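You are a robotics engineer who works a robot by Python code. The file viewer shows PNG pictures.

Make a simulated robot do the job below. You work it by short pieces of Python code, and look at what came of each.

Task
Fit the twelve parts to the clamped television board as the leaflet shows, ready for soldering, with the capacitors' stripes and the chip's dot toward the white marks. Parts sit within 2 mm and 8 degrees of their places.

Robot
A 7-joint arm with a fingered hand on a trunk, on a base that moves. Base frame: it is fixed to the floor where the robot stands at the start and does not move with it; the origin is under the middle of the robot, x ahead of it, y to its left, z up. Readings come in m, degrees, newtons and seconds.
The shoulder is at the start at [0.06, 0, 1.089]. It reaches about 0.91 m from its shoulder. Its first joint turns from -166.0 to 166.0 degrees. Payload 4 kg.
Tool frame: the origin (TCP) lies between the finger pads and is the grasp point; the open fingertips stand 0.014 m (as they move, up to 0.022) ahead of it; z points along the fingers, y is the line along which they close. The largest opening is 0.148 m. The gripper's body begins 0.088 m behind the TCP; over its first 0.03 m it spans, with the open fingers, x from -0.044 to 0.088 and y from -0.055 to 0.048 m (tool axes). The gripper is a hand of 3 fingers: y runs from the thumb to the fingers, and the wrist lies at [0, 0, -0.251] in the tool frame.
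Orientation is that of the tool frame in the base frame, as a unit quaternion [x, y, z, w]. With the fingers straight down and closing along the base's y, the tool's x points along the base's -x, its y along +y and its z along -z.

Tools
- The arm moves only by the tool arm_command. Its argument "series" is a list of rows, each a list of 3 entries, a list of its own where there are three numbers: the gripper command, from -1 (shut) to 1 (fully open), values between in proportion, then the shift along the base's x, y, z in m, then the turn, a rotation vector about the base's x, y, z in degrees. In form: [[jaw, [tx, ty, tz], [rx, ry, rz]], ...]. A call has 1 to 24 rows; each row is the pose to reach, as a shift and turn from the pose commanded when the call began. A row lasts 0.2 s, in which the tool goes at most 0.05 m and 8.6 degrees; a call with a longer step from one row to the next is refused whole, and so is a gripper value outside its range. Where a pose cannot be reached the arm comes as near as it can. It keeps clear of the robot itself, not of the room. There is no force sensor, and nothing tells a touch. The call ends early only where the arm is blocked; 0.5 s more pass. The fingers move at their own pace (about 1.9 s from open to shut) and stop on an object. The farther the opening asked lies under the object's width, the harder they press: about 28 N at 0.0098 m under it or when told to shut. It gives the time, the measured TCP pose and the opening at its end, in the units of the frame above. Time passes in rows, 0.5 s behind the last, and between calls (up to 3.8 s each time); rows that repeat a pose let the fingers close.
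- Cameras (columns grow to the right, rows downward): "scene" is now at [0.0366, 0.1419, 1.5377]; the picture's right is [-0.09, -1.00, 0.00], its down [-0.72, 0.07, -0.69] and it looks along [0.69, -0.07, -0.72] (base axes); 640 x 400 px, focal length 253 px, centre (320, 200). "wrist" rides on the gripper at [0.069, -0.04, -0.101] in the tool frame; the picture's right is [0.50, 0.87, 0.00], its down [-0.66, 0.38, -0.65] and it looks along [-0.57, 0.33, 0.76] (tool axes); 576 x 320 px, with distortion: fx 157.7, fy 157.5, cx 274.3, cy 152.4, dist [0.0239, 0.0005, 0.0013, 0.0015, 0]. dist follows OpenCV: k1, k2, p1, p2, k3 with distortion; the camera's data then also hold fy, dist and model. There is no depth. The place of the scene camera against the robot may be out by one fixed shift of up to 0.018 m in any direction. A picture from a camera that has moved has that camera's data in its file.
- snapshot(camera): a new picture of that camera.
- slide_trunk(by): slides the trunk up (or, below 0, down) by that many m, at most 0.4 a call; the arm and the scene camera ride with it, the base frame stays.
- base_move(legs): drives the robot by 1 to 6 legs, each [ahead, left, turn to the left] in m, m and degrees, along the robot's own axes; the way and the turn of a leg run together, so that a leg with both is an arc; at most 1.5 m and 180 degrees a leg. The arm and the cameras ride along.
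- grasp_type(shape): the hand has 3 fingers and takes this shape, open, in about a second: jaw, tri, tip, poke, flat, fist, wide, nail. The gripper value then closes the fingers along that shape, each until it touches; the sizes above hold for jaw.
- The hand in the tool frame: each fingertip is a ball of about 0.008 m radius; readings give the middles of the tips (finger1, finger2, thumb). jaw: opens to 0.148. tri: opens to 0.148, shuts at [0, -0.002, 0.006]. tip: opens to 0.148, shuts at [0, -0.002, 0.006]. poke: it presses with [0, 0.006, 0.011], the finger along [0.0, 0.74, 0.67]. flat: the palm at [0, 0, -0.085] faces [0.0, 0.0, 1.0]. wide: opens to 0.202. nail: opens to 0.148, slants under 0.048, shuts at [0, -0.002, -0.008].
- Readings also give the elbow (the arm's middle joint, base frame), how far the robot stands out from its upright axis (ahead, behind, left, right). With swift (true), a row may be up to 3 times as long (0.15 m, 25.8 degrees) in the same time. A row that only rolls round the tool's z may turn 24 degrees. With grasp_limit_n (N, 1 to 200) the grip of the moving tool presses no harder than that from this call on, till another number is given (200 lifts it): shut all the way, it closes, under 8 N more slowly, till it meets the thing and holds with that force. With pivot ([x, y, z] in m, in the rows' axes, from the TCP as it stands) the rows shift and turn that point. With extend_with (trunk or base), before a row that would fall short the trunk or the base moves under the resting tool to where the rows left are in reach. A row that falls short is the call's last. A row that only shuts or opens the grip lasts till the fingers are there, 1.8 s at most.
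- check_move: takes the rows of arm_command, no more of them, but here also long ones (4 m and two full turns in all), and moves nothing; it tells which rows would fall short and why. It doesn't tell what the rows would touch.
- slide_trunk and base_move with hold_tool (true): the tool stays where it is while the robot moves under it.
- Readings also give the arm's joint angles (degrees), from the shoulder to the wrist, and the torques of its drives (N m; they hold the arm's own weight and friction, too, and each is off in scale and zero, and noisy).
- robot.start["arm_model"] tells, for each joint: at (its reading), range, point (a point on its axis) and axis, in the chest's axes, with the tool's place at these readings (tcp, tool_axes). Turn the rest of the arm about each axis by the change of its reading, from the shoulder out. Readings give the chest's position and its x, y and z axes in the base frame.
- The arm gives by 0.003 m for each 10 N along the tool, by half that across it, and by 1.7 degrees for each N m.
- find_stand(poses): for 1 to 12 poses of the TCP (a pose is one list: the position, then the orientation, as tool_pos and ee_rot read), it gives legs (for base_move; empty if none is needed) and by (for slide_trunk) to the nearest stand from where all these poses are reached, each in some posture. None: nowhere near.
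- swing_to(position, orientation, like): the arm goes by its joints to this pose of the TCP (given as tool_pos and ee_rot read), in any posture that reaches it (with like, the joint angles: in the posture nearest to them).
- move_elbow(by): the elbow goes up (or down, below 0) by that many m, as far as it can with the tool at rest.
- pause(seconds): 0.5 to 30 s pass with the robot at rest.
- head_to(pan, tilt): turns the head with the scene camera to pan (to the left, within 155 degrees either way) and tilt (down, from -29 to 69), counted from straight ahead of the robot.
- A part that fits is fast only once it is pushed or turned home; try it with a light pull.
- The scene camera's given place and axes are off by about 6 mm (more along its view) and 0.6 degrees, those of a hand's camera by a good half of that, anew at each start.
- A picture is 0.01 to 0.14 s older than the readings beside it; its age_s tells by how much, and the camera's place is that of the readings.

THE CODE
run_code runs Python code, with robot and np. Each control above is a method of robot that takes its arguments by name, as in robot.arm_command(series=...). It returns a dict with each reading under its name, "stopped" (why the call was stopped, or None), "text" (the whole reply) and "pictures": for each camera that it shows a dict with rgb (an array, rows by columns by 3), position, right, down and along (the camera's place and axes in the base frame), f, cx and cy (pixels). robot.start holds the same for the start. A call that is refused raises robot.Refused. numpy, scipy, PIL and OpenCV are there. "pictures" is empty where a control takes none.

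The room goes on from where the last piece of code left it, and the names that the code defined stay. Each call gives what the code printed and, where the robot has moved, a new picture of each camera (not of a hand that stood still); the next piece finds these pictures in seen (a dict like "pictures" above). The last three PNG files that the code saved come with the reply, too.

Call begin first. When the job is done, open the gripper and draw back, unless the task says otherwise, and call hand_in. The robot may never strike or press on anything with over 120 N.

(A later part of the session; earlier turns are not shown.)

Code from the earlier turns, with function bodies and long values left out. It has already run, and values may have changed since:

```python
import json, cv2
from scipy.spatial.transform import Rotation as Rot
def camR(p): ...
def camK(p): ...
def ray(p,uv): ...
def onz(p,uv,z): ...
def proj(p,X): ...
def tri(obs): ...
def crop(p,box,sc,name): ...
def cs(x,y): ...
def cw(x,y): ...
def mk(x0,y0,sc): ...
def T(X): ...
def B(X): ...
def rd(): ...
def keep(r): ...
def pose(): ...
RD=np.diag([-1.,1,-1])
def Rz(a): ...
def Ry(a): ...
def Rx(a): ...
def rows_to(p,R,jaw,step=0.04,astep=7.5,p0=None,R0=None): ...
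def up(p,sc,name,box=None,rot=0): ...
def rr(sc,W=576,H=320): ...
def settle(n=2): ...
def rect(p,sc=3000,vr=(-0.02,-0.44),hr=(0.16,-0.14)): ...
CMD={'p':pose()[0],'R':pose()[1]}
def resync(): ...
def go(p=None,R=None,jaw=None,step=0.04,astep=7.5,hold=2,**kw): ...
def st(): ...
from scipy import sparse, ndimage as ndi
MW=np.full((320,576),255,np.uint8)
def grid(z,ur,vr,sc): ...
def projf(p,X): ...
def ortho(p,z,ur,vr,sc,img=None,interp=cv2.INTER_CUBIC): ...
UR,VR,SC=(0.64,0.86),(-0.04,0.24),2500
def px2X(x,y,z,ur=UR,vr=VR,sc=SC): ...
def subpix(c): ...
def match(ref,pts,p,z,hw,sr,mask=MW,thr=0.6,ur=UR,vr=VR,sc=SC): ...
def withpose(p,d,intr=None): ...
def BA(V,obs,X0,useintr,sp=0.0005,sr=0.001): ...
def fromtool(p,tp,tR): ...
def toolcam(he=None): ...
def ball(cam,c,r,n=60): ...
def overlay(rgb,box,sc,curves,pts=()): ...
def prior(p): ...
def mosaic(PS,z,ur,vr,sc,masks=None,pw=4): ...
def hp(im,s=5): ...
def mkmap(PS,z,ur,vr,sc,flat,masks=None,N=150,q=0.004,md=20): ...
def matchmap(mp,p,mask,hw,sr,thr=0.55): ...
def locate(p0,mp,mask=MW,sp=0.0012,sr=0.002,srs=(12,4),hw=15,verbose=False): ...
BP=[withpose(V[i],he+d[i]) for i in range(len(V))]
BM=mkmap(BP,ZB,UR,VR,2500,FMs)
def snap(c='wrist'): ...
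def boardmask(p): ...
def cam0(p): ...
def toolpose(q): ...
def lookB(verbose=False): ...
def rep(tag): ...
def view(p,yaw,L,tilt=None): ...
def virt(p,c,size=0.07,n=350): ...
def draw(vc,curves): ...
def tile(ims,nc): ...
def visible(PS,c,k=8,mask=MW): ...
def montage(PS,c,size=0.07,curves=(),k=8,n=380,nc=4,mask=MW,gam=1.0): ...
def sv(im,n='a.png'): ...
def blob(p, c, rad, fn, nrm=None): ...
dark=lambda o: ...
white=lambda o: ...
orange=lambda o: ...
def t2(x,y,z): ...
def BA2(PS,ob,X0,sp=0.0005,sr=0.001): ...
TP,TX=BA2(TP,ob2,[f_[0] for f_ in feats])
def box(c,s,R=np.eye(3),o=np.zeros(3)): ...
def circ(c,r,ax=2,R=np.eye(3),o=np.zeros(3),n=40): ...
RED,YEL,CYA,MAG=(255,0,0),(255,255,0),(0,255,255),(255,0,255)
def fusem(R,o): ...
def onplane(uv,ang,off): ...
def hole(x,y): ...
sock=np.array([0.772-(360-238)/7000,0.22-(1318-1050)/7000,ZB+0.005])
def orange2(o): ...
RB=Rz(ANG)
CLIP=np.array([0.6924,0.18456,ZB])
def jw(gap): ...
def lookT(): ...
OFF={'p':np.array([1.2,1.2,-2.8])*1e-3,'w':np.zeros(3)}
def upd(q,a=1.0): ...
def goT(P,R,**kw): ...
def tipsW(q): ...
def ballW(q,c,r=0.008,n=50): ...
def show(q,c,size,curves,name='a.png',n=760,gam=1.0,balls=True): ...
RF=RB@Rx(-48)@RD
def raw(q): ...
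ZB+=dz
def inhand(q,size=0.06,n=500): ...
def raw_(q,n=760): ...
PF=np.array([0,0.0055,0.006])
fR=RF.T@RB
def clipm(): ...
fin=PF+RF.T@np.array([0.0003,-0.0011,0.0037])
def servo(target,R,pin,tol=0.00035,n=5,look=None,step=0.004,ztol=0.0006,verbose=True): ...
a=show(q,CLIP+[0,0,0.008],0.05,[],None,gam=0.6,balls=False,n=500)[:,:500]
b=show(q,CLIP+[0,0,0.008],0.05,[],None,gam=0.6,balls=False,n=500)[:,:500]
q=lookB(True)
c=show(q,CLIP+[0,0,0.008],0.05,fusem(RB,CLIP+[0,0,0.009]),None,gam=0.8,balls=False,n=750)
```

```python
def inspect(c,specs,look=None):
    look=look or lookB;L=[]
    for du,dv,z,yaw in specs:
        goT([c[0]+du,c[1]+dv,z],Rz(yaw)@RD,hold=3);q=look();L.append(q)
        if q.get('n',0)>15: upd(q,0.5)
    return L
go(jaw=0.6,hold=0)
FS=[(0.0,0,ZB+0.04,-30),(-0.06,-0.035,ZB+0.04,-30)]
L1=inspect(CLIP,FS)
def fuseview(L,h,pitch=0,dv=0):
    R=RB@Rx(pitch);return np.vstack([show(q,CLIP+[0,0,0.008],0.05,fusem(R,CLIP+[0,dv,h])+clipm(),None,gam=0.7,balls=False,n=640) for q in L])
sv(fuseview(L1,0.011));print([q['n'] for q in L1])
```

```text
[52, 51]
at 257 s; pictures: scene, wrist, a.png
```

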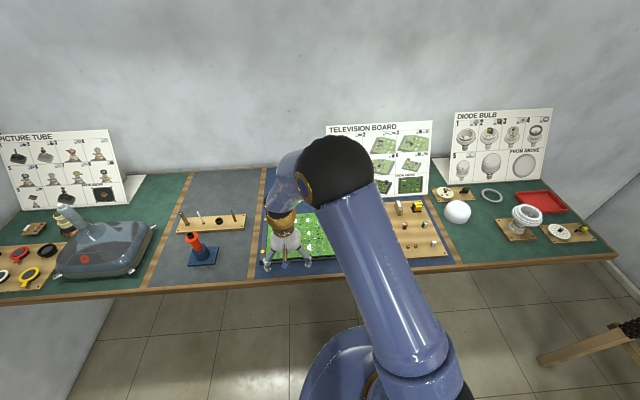

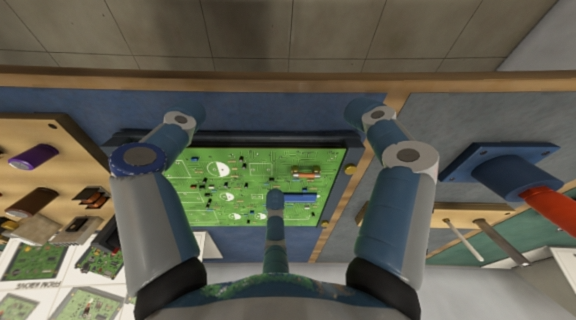

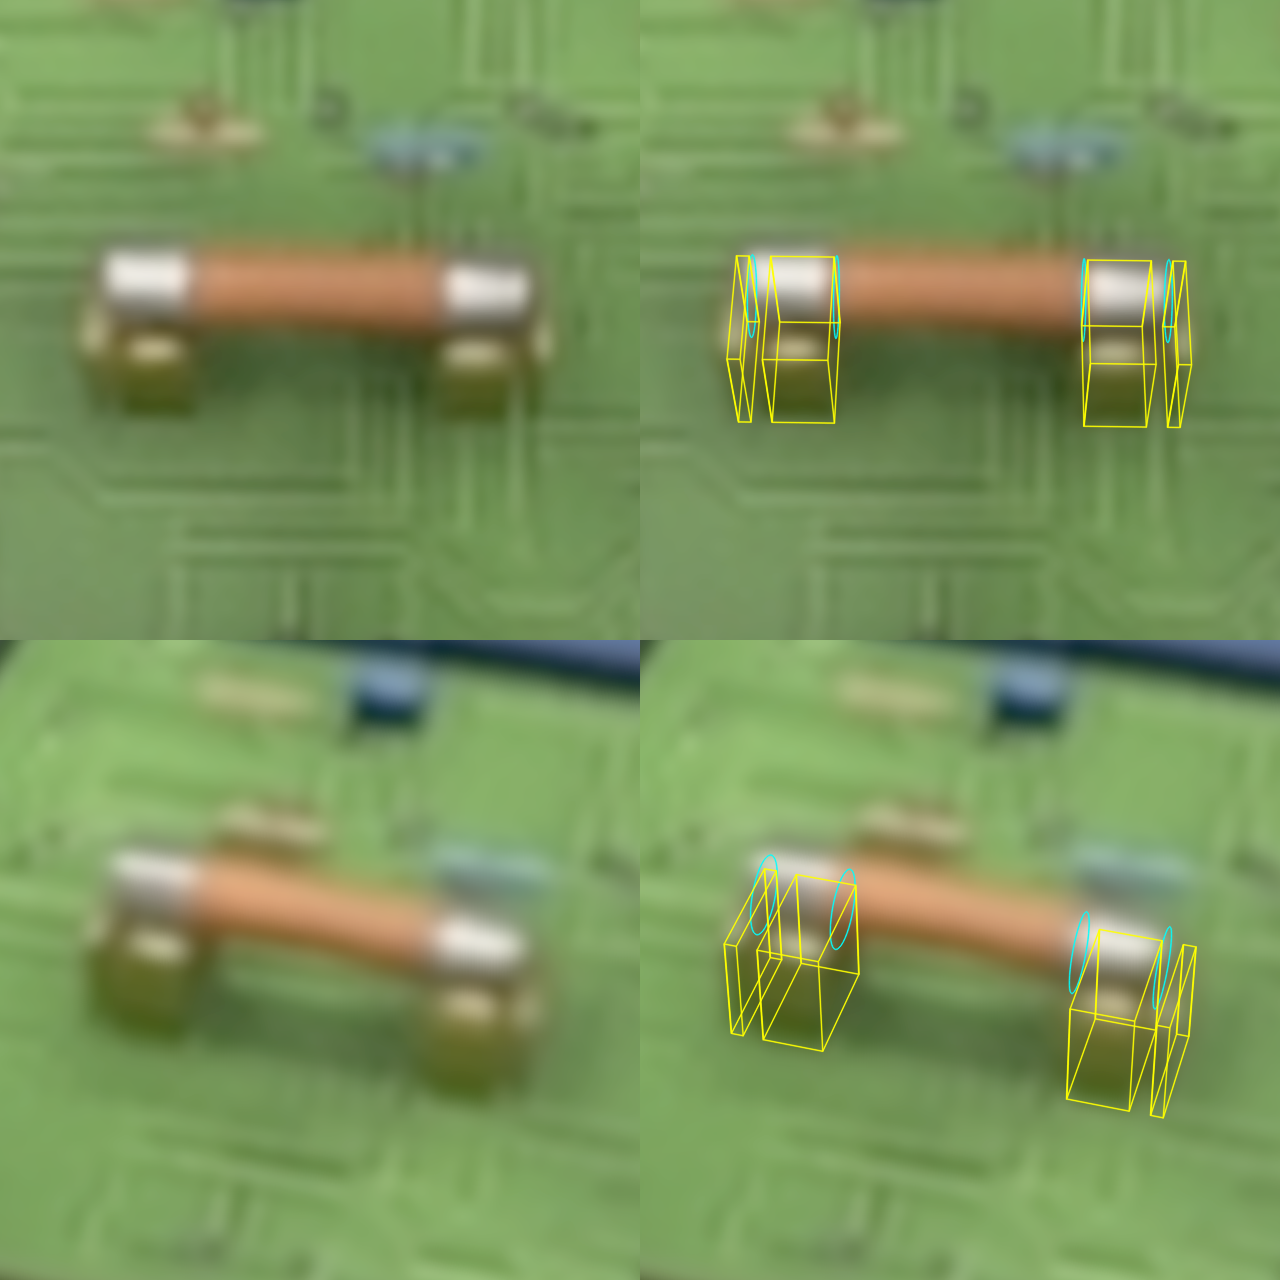

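```python
RP=RB@Rz(-90)@RD;PP=np.array([0,0.0065,0.014])
go(jaw=jw(0.010),hold=0,grasp_limit_n=200)
goT(CLIP+[0,0,0.04]-RP@PP,RP,hold=2);upd(lookB())
q=servo(CLIP+[0,0,0.0185],RP,PP);print(q['tips'])
SHO=T([0.1818,-0.0175,0])+[0.06,0,0]
def press(n,dz,ref,pin,fmax=12,lat=(0,0),t0=None):
    q=lookB();t0=q['tq'][1] if t0 is None else t0;lever=np.linalg.norm((q['P']-SHO)[:2]);L=[]
    for i in range(n):
        go(CMD['p']+[lat[0],lat[1],-dz],hold=2);q=lookB();F=(q['tq'][1]-t0)/lever;L.append(q)
        print('  pos',((q['P']+q['R']@pin-ref)*1e3).round(2),'lag',((q['P']-CMD['p']-OFF['p'])*1e3).round(1),'F~',round(F,1),'tips',(np.array(q['tips'])*1e3).round(1).tolist(),'n',q['n'])
        if F>fmax: break
    return L
L=press(8,0.0015,CLIP,PP,10,lat=(0,-0.0001))
sv(np.vstack([show(q,CLIP+[0,0,0.008],0.06,clipm(),None,gam=0.7,balls=False,n=640) for q in(L[0],L[-1])]))
```

```text
err mm [ 0.49  0.92 -0.43] deg [ 0.11 -0.03 -0.17] n 29 tq -17.71 -4.37
  err mm [ 0.22 -0.28  0.12] deg [ 0.08 -0.12  0.43] n 31 tq -17.31 -4.65
  err mm [ 0.37  0.76 -0.18] deg [ 0.15  0.41 -0.11] n 33 tq -17.42 -4.48
  err mm [-0.8   0.26  0.2 ] deg [-0.47 -0.02 -0.16] n 36 tq -17.45 -4.66
  err mm [-0.17 -0.28  0.52] deg [ 0.08 -0.03 -0.13] n 35 tq -17.32 -4.6
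[[0.0113, 0.0065, 0.0052], [-0.0105, 0.0055, 0.0055], [0.0004, -0.0132, 0.0056]]
  pos [-0.08 -0.33 16.96] lag [-0.1 -0.2 -0.1] F~ 0.2 tips [[11.3, 6.5, 5.2], [-10.5, 5.5, 5.5], [0.4, -13.2, 5.6]] n 32
  pos [ 1.07 -0.63 15.88] lag [ 1.  -0.4  0.4] F~ 2.0 tips [[11.3, 6.5, 5.2], [-10.5, 5.5, 5.5], [0.4, -13.2, 5.6]] n 32
  pos [ 1.05 -0.58 15.74] lag [ 1.  -0.3  1.7] F~ 2.6 tips [[11.3, 6.5, 5.2], [-11.4, 7.2, 6.0], [0.4, -13.2, 5.6]] n 34
  pos [ 0.77 -0.51 14.51] lag [ 0.7 -0.1  2. ] F~ 5.1 tips [[11.3, 6.5, 5.2], [-11.4, 7.2, 6.0], [0.4, -13.2, 5.6]] n 36
  pos [ 0.76 -0.76 12.81] lag [ 0.7 -0.3  1.8] F~ 6.1 tips [[10.4, 6.6, 5.8], [-10.3, 5.6, 5.2], [0.4, -13.2, 5.6]] n 32
  pos [ 1.41 -0.75 12.13] lag [ 1.3 -0.1  2.6] F~ 9.3 tips [[10.7, 6.1, 5.3], [-8.8, 5.9, 5.7], [0.4, -13.2, 5.6]] n 34
  pos [ 1.02 -0.26 12.24] lag [0.9 0.4 4.2] F~ 10.1 tips [[11.2, 7.3, 5.7], [-11.5, 6.2, 5.9], [0.4, -13.2, 5.6]] n 31
at 274 s; pictures: scene, wrist, a.png
```

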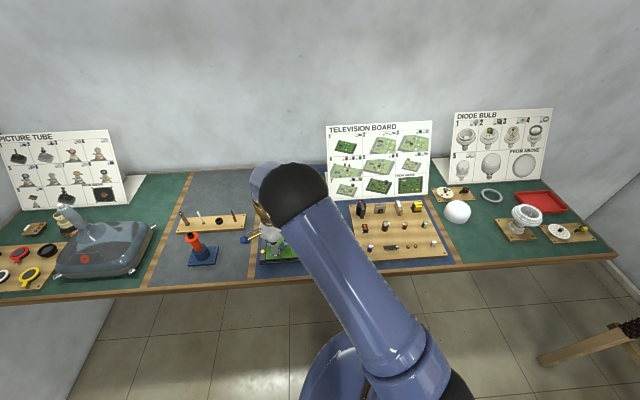

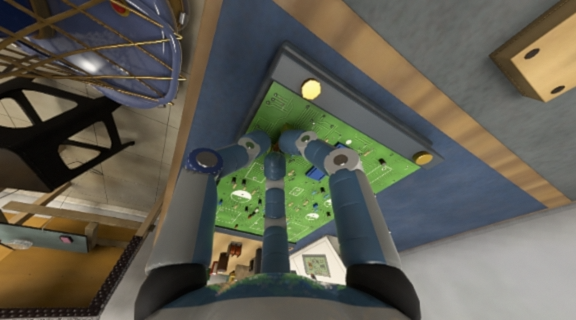

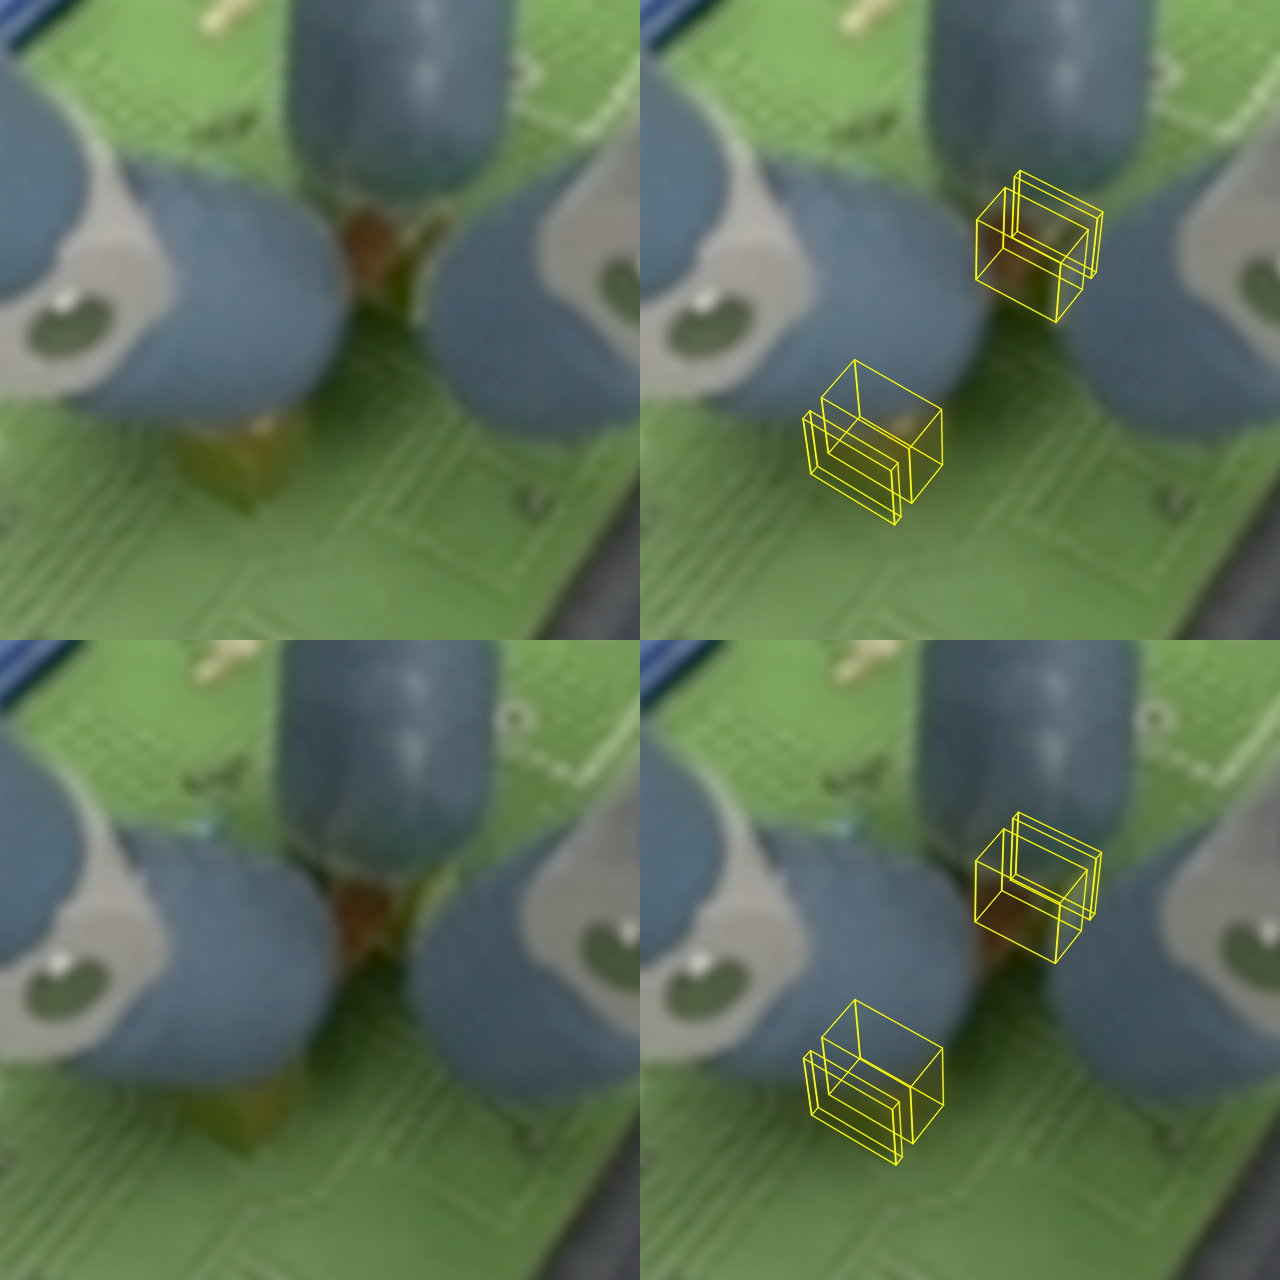

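```python
L=press(3,0.0012,CLIP,PP,17,t0=-17.35)
go(CMD['p']+[0,0,0.045],step=0.006,hold=0);go(jaw=0.6,hold=0)
L2=inspect(CLIP,FS);sv(fuseview(L2,0.008))
```

```text
pos [ 0.75  0.21 12.42] lag [0.6 0.9 5.6] F~ 14.4 tips [[10.3, 6.6, 5.8], [-11.5, 6.2, 5.9], [0.4, -13.2, 5.6]] n 30
  pos [ 0.66 -0.18 12.33] lag [0.5 0.5 6.7] F~ 17.3 tips [[11.4, 7.3, 6.2], [-11.5, 6.2, 5.9], [0.4, -13.2, 5.6]] n 34
at 283 s; pictures: scene, wrist, a.png
```

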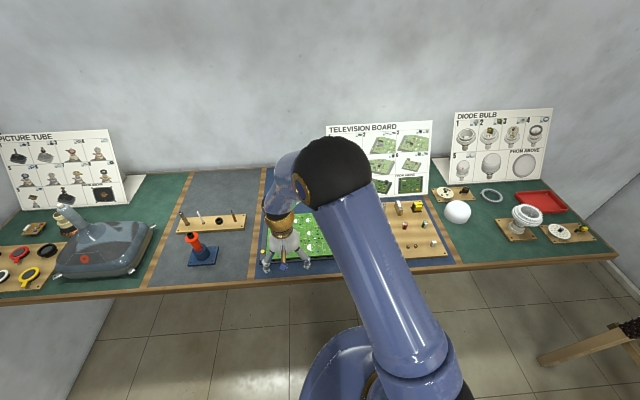

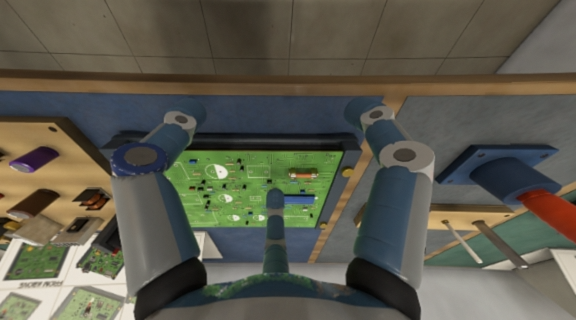

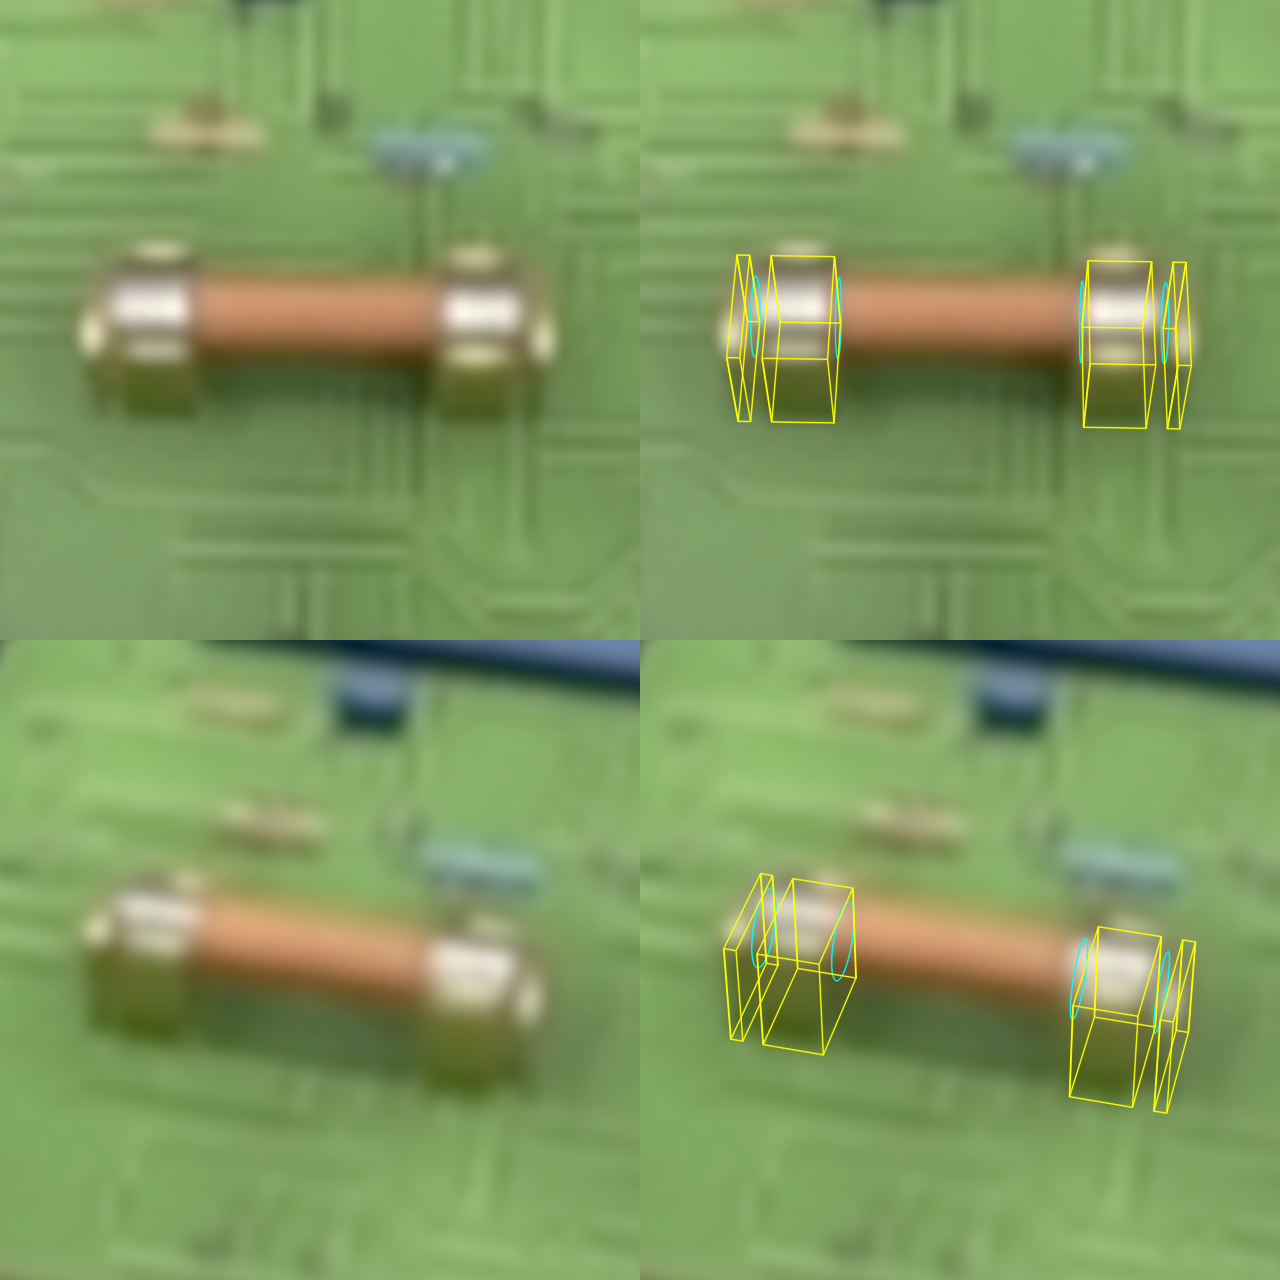

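```python
CH=np.array([0.6707,-0.2005,0.7875])
def stack(PS,c,hs,du,dv,sc=7000,pw=2,masks=None,gam=1.0):
    ims=[]
    for h in hs:
        im=mosaic(PS,c[2]+h,(c[0]-du,c[0]+du),(c[1]-dv,c[1]+dv),sc,masks,pw=pw);im=(255*(im/255.)**gam).astype(np.uint8)
        cv2.putText(im,'%.1f'%(h*1e3),(3,14),0,0.5,YEL,1);cv2.drawMarker(im,(int(dv*sc),int(du*sc)),RED,cv2.MARKER_CROSS,9,1);ims.append(im)
    return ims
sv(tile(stack(TP,CH,np.array([-8,-5,-4,-3,-2,-1,0,1,2])*1e-3,0.015,0.035,gam=0.7),3),'a.png')
def chipm(R,o): return [(box([0,0,-0.002],[0.014,0.052,0.004],R,o),CYA),(circ([0,0.0205,0],0.0035,2,R,o),MAG)]+[(box([s_*0.0076,0,-0.005],[0,0.0485,0.006],R,o),YEL) for s_ in(-1,1)]
sv(montage(TP,CH,0.07,chipm(RB@Rz(180),CH),k=16,gam=0.6),'b.png')
```

```text
at 283 s; pictures: a.png, b.png
```

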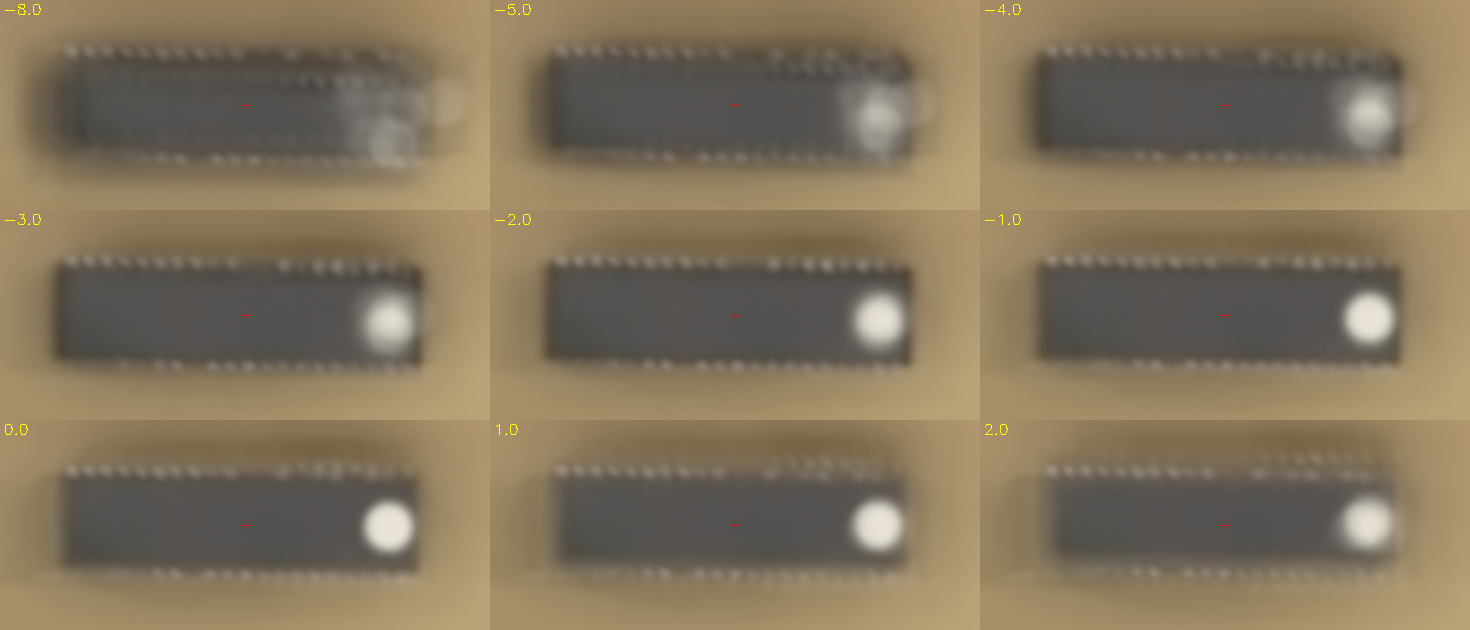

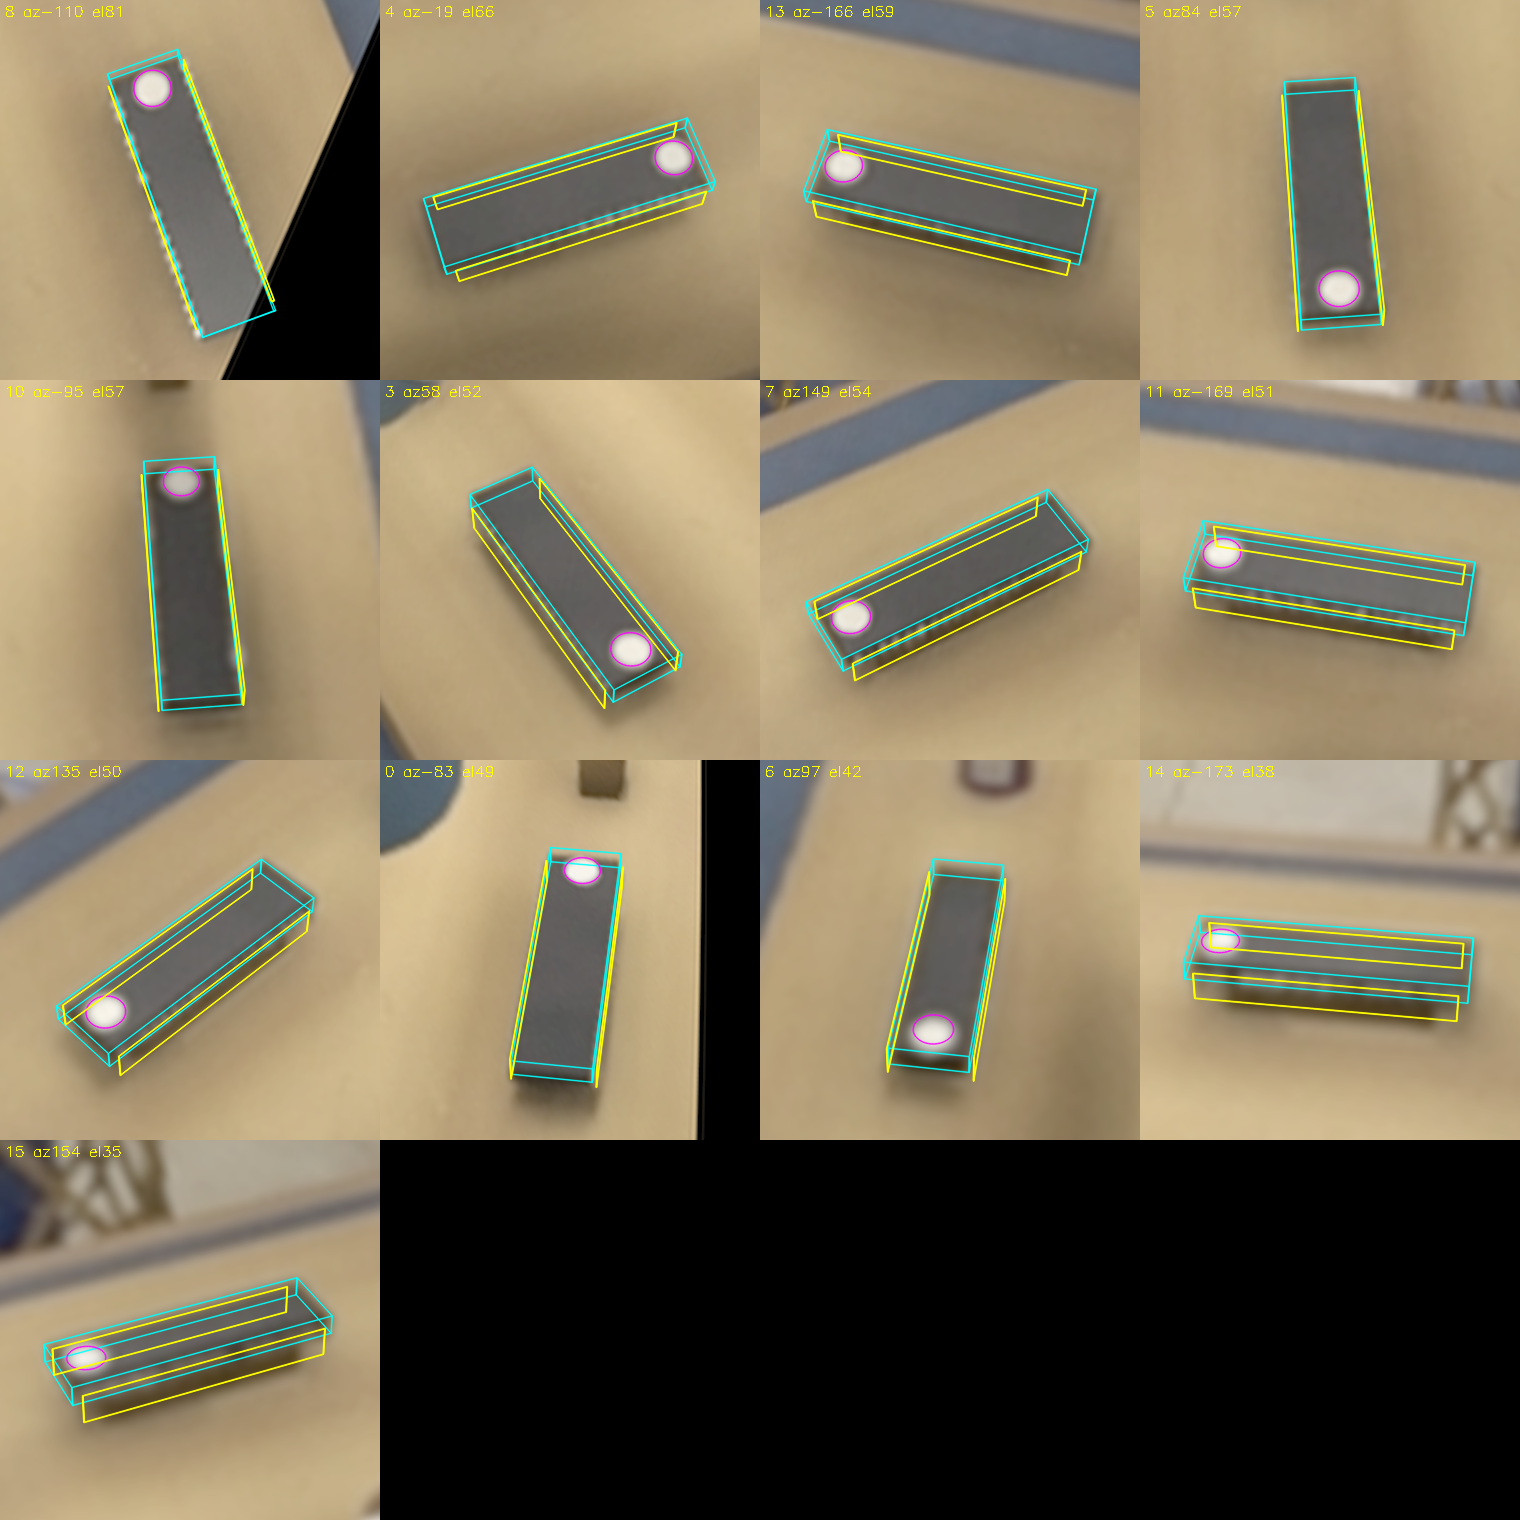

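```python
def hitbox(o,d,c,s):
    with np.errstate(divide='ignore',invalid='ignore'):
        t1=(c-s/2-o)/d;t2=(c+s/2-o)/d
    tn=np.minimum(t1,t2);tf=np.maximum(t1,t2).min(1);f=tn.argmax(1);t=tn.max(1)
    return np.where((t<tf)&(t>0),t,np.inf),f
def hitcyl(o,d,c,r,h,ax):
    i,j=(ax+1)%3,(ax+2)%3;oc=o-c
    a=d[:,i]**2+d[:,j]**2+1e-12;b=oc[i]*d[:,i]+oc[j]*d[:,j];cc=oc[i]**2+oc[j]**2-r*r;D=b*b-a*cc;ok=D>0;sq=np.sqrt(np.maximum(D,0))
    ta,tb=(-b-sq)/a,(-b+sq)/a
    with np.errstate(divide='ignore',invalid='ignore'):
        t1=(-h/2-oc[ax])/d[:,ax];t2=(h/2-oc[ax])/d[:,ax]
    tn=np.minimum(t1,t2);tf=np.maximum(t1,t2);t=np.maximum(ta,tn);ok&=(t<np.minimum(tb,tf))&(t>0)
    X=oc+d*t[:,None];az=np.arctan2(X[:,j],X[:,i])-np.arctan2(oc[j],oc[i]);az=(az+np.pi)%(2*np.pi)-np.pi
    f=np.where(tn>ta,0,1+np.clip(((np.sin(az)+1)*2).astype(int),0,3))
    return np.where(ok,t,np.inf),f
def hitballs(o,d,C,Rr):
    t=np.full(len(d),np.inf)
    for c,r in zip(C,Rr):
        b=d@(c-o);D=b*b-(c-o)@(c-o)+r*r;t=np.minimum(t,np.where(D>0,b-np.sqrt(np.maximum(D,0)),np.inf))
    return t
def fingerballs(q,i,grow=0.0):
    t=np.array(q['tips'][i]);e=np.array([[.866,.5,0],[-.866,.5,0],[0,-1,0]])[i];z=np.array([0,0,1.])
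    j1=t+e*0.0145-z*0.0205;j2=t+e*0.031-z*0.050;j3=e*0.033-z*0.088
    C=[t+(j1-t)*a for a in np.linspace(0.08,1,7)]+[j1+(j2-j1)*a for a in np.linspace(0.15,1,7)]+[j2+(j3-j2)*a for a in np.linspace(0.15,1,6)]
    Rr=np.r_[np.linspace(0.0094,0.0135,7),[0.012]*5,[0.015]*2,[0.013]*6]+grow
    return np.array(C)@q['R'].T+q['P'],Rr
def bx(c,s): return ('b',np.array(c,float)*1e-3,np.array(s,float)*1e-3)
def cy(c,r,h,ax=2): return ('c',np.array(c,float)*1e-3,r*1e-3,h*1e-3,ax)
def wires(prims,R,o,col=CYA):
    L=[]
    for pr in prims:
        if pr[0]=='b': L.append((box(pr[1],pr[2],R,o),col))
        else:
            for s_ in(-.5,.5): L.append((circ(pr[1]+np.eye(3)[pr[4]]*pr[3]*s_,pr[2],pr[4],R,o),col))
    return L
SS=4
class View:
    def __init__(s,q,prims,R,o,fingers=True,mask=None,bg=False):
        s.q=q;uv=projf(q,np.vstack([w for w,_ in wires(prims,R,o)]))
        x0,y0=np.maximum(np.floor(uv.min(0))-8,0).astype(int);x1,y1=np.minimum(np.ceil(uv.max(0))+9,[576,320]).astype(int)
        s.box=(x0,y0,x1,y1);s.w,s.h=x1-x0,y1-y0
        xx,yy=np.meshgrid(x0+(np.arange(s.w*SS)+.5)/SS-.5,y0+(np.arange(s.h*SS)+.5)/SS-.5)
        rs=np.random.RandomState(0);s.d=ray(q,np.c_[xx.ravel(),yy.ravel()]+rs.uniform(-.5,.5,(xx.size,2))/SS)
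        s.img=q['rgb'][y0:y1,x0:x1].astype(np.float32);s.tf=np.full(len(s.d),np.inf)
        ok=np.ones((s.h,s.w),bool)
        lab,t=s.labels(prims,R,o)
        if fingers:
            tf=np.min([hitballs(q['position'],s.d,*fingerballs(q,i)) for i in(0,2)],0)
            front=np.isfinite(tf)&(tf<t+0.003);ok&=~ndi.binary_dilation(s.down(front)>0.05,iterations=1)
            s.tf=hitballs(q['position'],s.d,*fingerballs(q,1,-0.0005));fm=s.down(np.isfinite(s.tf))
            band=ndi.binary_dilation(fm>0.5,iterations=2)&~ndi.binary_erosion(fm>0.5,iterations=2,border_value=1)
            ok&=~(band&(s.down(lab>=0)<0.99))
        if mask is not None: ok&=mask[y0:y1,x0:x1]>0
        ok&=ndi.binary_dilation(s.down(lab>=0)>0.3,iterations=4);s.ok=ok
        Y,X_=np.mgrid[:s.h,:s.w];s.X=(X_[ok]-s.w/2)/s.w;s.Y=(Y[ok]-s.h/2)/s.h
        gx=np.arange(0,s.w+9,9.);gy=np.arange(0,s.h+9,9.)
        Bg=np.stack([np.maximum(1-abs(X_[ok]-a)/9,0)*np.maximum(1-abs(Y[ok]-b)/9,0) for a in gx for b in gy],1);s.Bg=Bg[:,Bg.sum(0)>0.3]
        s.tex=None
        if bg:
            dd=ray(q,np.c_[(X_+x0).ravel(),(Y+y0).ravel()]);G=q['position']+dd*((ZB-q['position'][2])/dd[:,2])[:,None]
            tx=cv2.remap(BM['rgb'],((VR[1]-G[:,1])*2500).reshape(s.h,s.w).astype(np.float32),((UR[1]-G[:,0])*2500).reshape(s.h,s.w).astype(np.float32),cv2.INTER_LINEAR,borderMode=cv2.BORDER_REPLICATE)
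            s.tex=tx[ok].astype(float)/255
    def down(s,m): return m.reshape(s.h,SS,s.w,SS).mean((1,3))
    def labels(s,prims,R,o):
        oo=(s.q['position']-o)@R;d=s.d@R;t=np.full(len(d),np.inf);lab=np.full(len(d),-1)
        for k,pr in enumerate(prims):
            tk,f=hitbox(oo,d,*pr[1:]) if pr[0]=='b' else hitcyl(oo,d,*pr[1:])
            m=tk<t;t[m]=tk[m];lab[m]=k*5+f[m]
        lab[(lab<0)&np.isfinite(s.tf)]=-2
        return lab,t
    def design(s,prims,R,o,labs=None):
        lab,t=s.labels(prims,R,o);lab=lab.reshape(s.h*SS,s.w*SS)
        if labs is None: labs=[l for l in np.unique(lab)]
        cols=[]
        for l in labs:
            m=cv2.resize(cv2.GaussianBlur((lab==l).astype(np.float32),(0,0),0.62*SS),(s.w,s.h),interpolation=cv2.INTER_AREA)[s.ok]
            if l==-1:
                cols+=[m[:,None],m[:,None]*s.Bg*0.5]
                if s.tex is not None: cols.append(m[:,None]*s.tex*3)
            else: cols.append(np.c_[m*3,m*s.X,m*s.Y])
        return np.hstack(cols),labs
    def solve(s,A,w):
        y=s.img[s.ok];Aw=A*w[:,None];return np.linalg.solve(Aw.T@A+0.003*np.eye(A.shape[1]),Aw.T@y)
def fit(views,fn,x0,steps,sig,iters=6,prior=None,verbose=True):
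    # fn(x,i)->prims,R,o ; sig: prior sd about x0
    x=np.array(x0,float);x0=x.copy() if prior is None else np.array(prior,float);n=len(x);sig=np.array(sig,float)
    for it in range(iters):
        Hh=np.diag(1/sig**2);g=(x0-x)/sig**2;rms=[]
        for i,v in enumerate(views):
            A,labs=v.design(*fn(x,i));y=v.img[v.ok];w=np.ones(len(y))
            for _ in range(3):
                C=v.solve(A,w);res=y-A@C;e=np.linalg.norm(res,axis=1);w=1/(1+(e/20)**2)
            rms.append(np.sqrt((w*e*e).mean()));v.pred=A@C
            J=[]
            for k in range(n):
                dx=np.zeros(n);dx[k]=steps[k]
                fa,fb=fn(x+dx,i),fn(x-dx,i)
                D=(v.design(*fa,labs)[0]-v.design(*fb,labs)[0])@C/(2*steps[k])
                Aw=A*w[:,None];D=D-A@np.linalg.solve(Aw.T@A+0.003*np.eye(A.shape[1]),Aw.T@D);J.append(D.ravel())
            J=np.array(J).T;W=np.repeat(w,3)/(28.**2)
            Hh+=J.T@(J*W[:,None]);g+=J.T@(W*res.ravel())
        dx=np.linalg.solve(Hh,g);x+=dx*1.2
        if np.all(abs(dx)<np.array(steps)*0.1): break
    sd=np.sqrt(np.diag(np.linalg.inv(Hh)))
    if verbose: print('fit',x.round(2),'sd',sd.round(2),'rms',np.round(np.mean(rms),1),'it',it)
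    return x,sd
def fitpic(v,sc=8):
    a=v.img.copy();b=a*0.35;b[v.ok]=v.pred
    return cv2.resize(np.clip(np.hstack([a,b])[::-1,::-1],0,255).astype(np.uint8),None,fx=sc,fy=sc,interpolation=cv2.INTER_CUBIC)
def chipP(L=51.6,W=13.8,Hh=4.0,dot=21.4): return [bx([0,0,-Hh/2],[W,L,Hh]),cy([0,dot,0.0],3.5,0.1),bx([7.55,0,-4.5],[0.5,48.8,5.5]),bx([-7.55,0,-4.5],[0.5,48.8,5.5])]
CH=np.array([0.6708,-0.1996,0.7875])
import time;t0=time.time()
idx=visible(TP,CH,8)
vs=[View(TP[i],chipP(),RB@Rz(180),CH,False,MW) for i in idx]
x,sd=fit(vs,lambda x,i:(chipP(*x[4:]),RB@Rz(180+x[3]),CH+x[:3]*1e-3),[0,0,0,0,51.6,13.8,4,21.4],[.25,.25,.25,.6,.4,.4,.4,.3],[2,2,2,3,1,1,1,1],4)
print(time.time()-t0);xc=x
ims=[cv2.resize(fitpic(v),(760,380)) for v in vs[:6]];sv(tile(ims,2))
```

```text
fit [-0.01 -0.07 -0.38 -0.   51.28 13.    3.56 21.33] sd [0.03 0.05 0.05 0.07 0.12 0.11 0.29 0.06] rms 5.9 it 3
29.990522623062134
at 283 s; pictures: a.png
```

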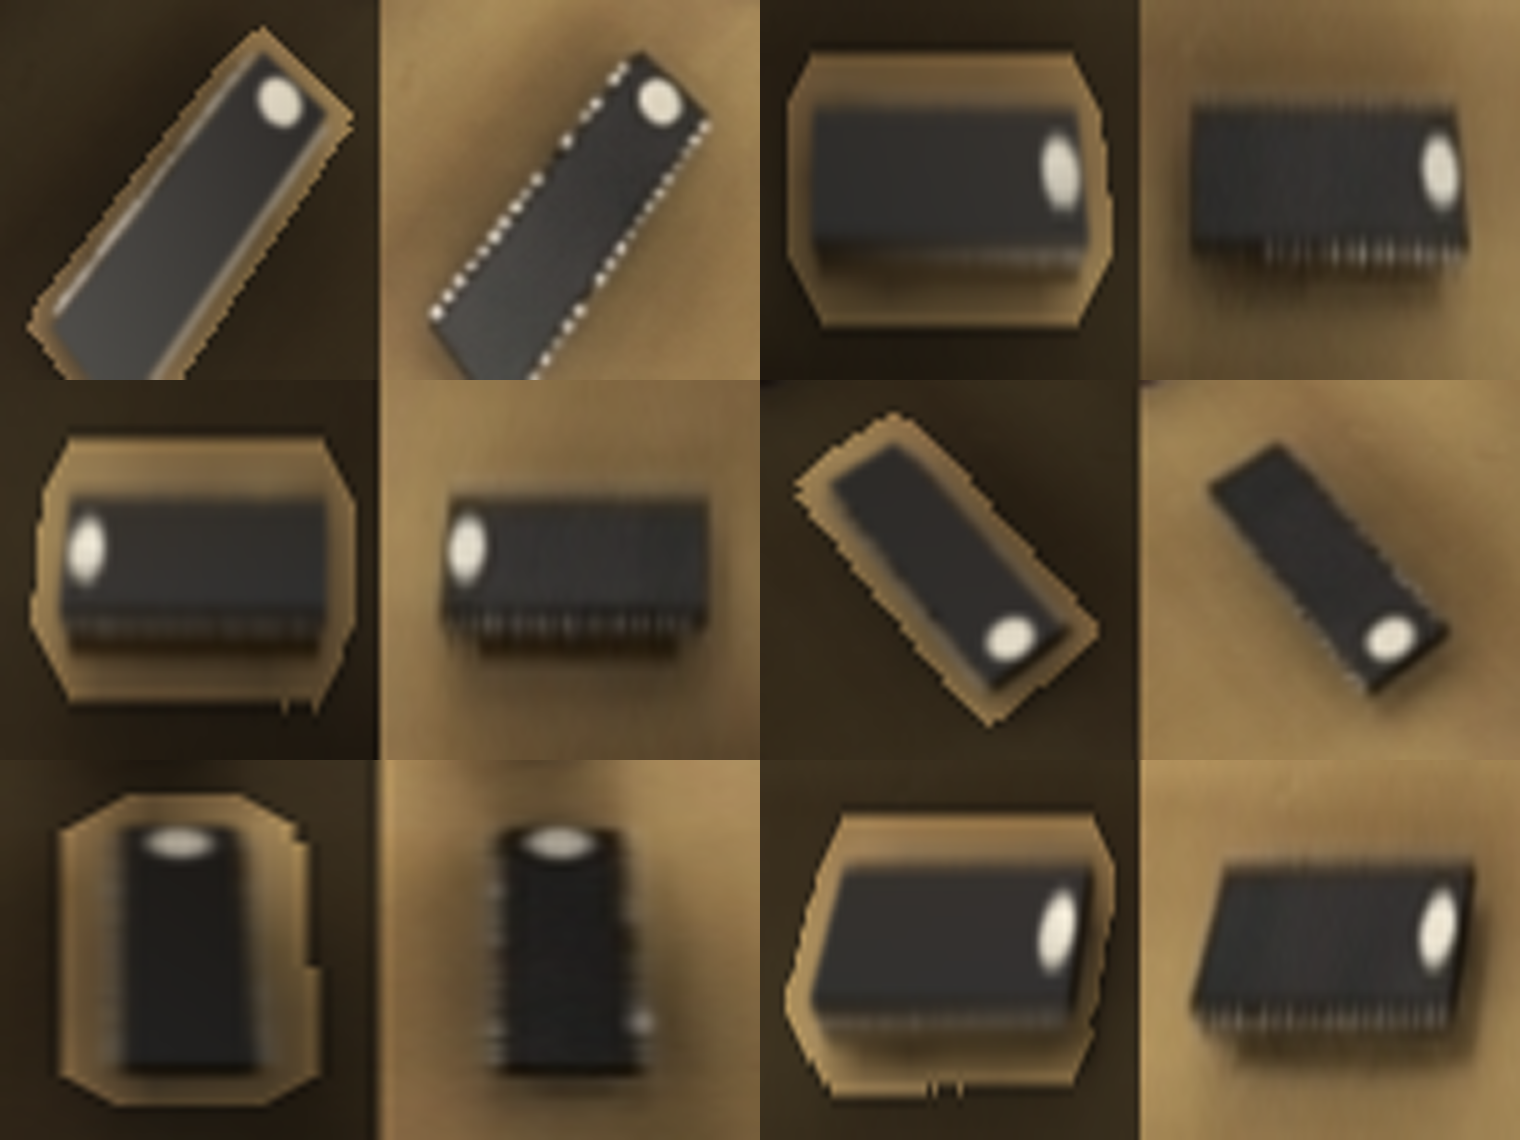

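```python
CH=CH+xc[:3]*1e-3;CHP=chipP(*xc[4:])
def sockP(L=53.6,W=20,s_=7.6,l=51): return [bx([0,0,-2.5],[W,L,5]),bx([s_,0,0],[1.8,l,0.05]),bx([-s_,0,0],[1.8,l,0.05])]
vs=[View(BP[i],sockP(),RB,sock,False,MW,bg=True) for i in visible(BP,sock,9)]
x,sd=fit(vs,lambda x,i:(sockP(*x[4:]),RB@Rz(x[3]),sock+x[:3]*1e-3),[0,0,0,0,53.6,20,7.6,51],[.25,.25,.25,.6,.4,.4,.3,.4],[2,2,2,3,1,1,1,1],3)
SOCK=sock+x[:3]*1e-3;print(SOCK,SOCK[2]-ZB)
def fitpose(q,prims,R0,o0,sig=(1,1,.6,1,1,2),bg=False,iters=7,verbose=True,mask=None):
    # pose of a part in one picture; x = shift mm, turn deg about world axes through o0
    fn=lambda x,i:(prims,Rot.from_rotvec(x[3:6],degrees=True).as_matrix()@R0,o0+x[:3]*1e-3)
    x=np.zeros(6)
    for k in range(2):
        v=View(q,*fn(x,0),bg=bg,mask=mask);x,sd=fit([v],fn,x,[.25,.25,.25,.8,.8,.8],sig,iters if k==0 else 3,prior=np.zeros(6),verbose=verbose and k==1)
    _,R,o=fn(x,0);return R,o,v
RG=RB@Rz(-90)@RD;PG=np.array([0,-0.0052,0.005])
go(CMD['p']+[0,0,0.04],jaw=jw(0.036),hold=0)
goT(CH+[0,0,0.07]-RG@PG,RG,hold=3);q=lookT();upd(q,0.5)
goT(CH+[0,0,0.02]-RG@PG,RG,hold=3,step=0.02);q=lookT();upd(q,0.4)
Rc,oc,v=fitpose(q,CHP,RB@Rz(180),CH,(.6,.6,.5,.2,.2,.3))
sv(fitpic(v),'b.png');show(q,CH,0.09,wires(CHP,Rc,oc),gam=0.7);print(OFF,(q['P']+q['R']@PG-oc)*1e3)
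```

```text
fit [-0.2   0.08 -0.37 -0.1  52.52 19.56  7.63 50.88] sd [0.02 0.05 0.05 0.04 0.1  0.07 0.03 0.14] rms 6.6 it 2
[0.7544 0.1818 0.7941] 0.004628843729746368
fit [-0.85 -0.07 -0.35  0.01  0.02 -0.08] sd [0.16 0.24 0.3  0.19 0.2  0.26] rms 4.3 it 2
{'p': array([0.0005, 0.0007, 0.0014]), 'w': array([0.0011, 0.0008, 0.0032])} [ 1.5208  0.8142 22.4932]
at 288 s; pictures: scene, wrist, b.png, a.png
```

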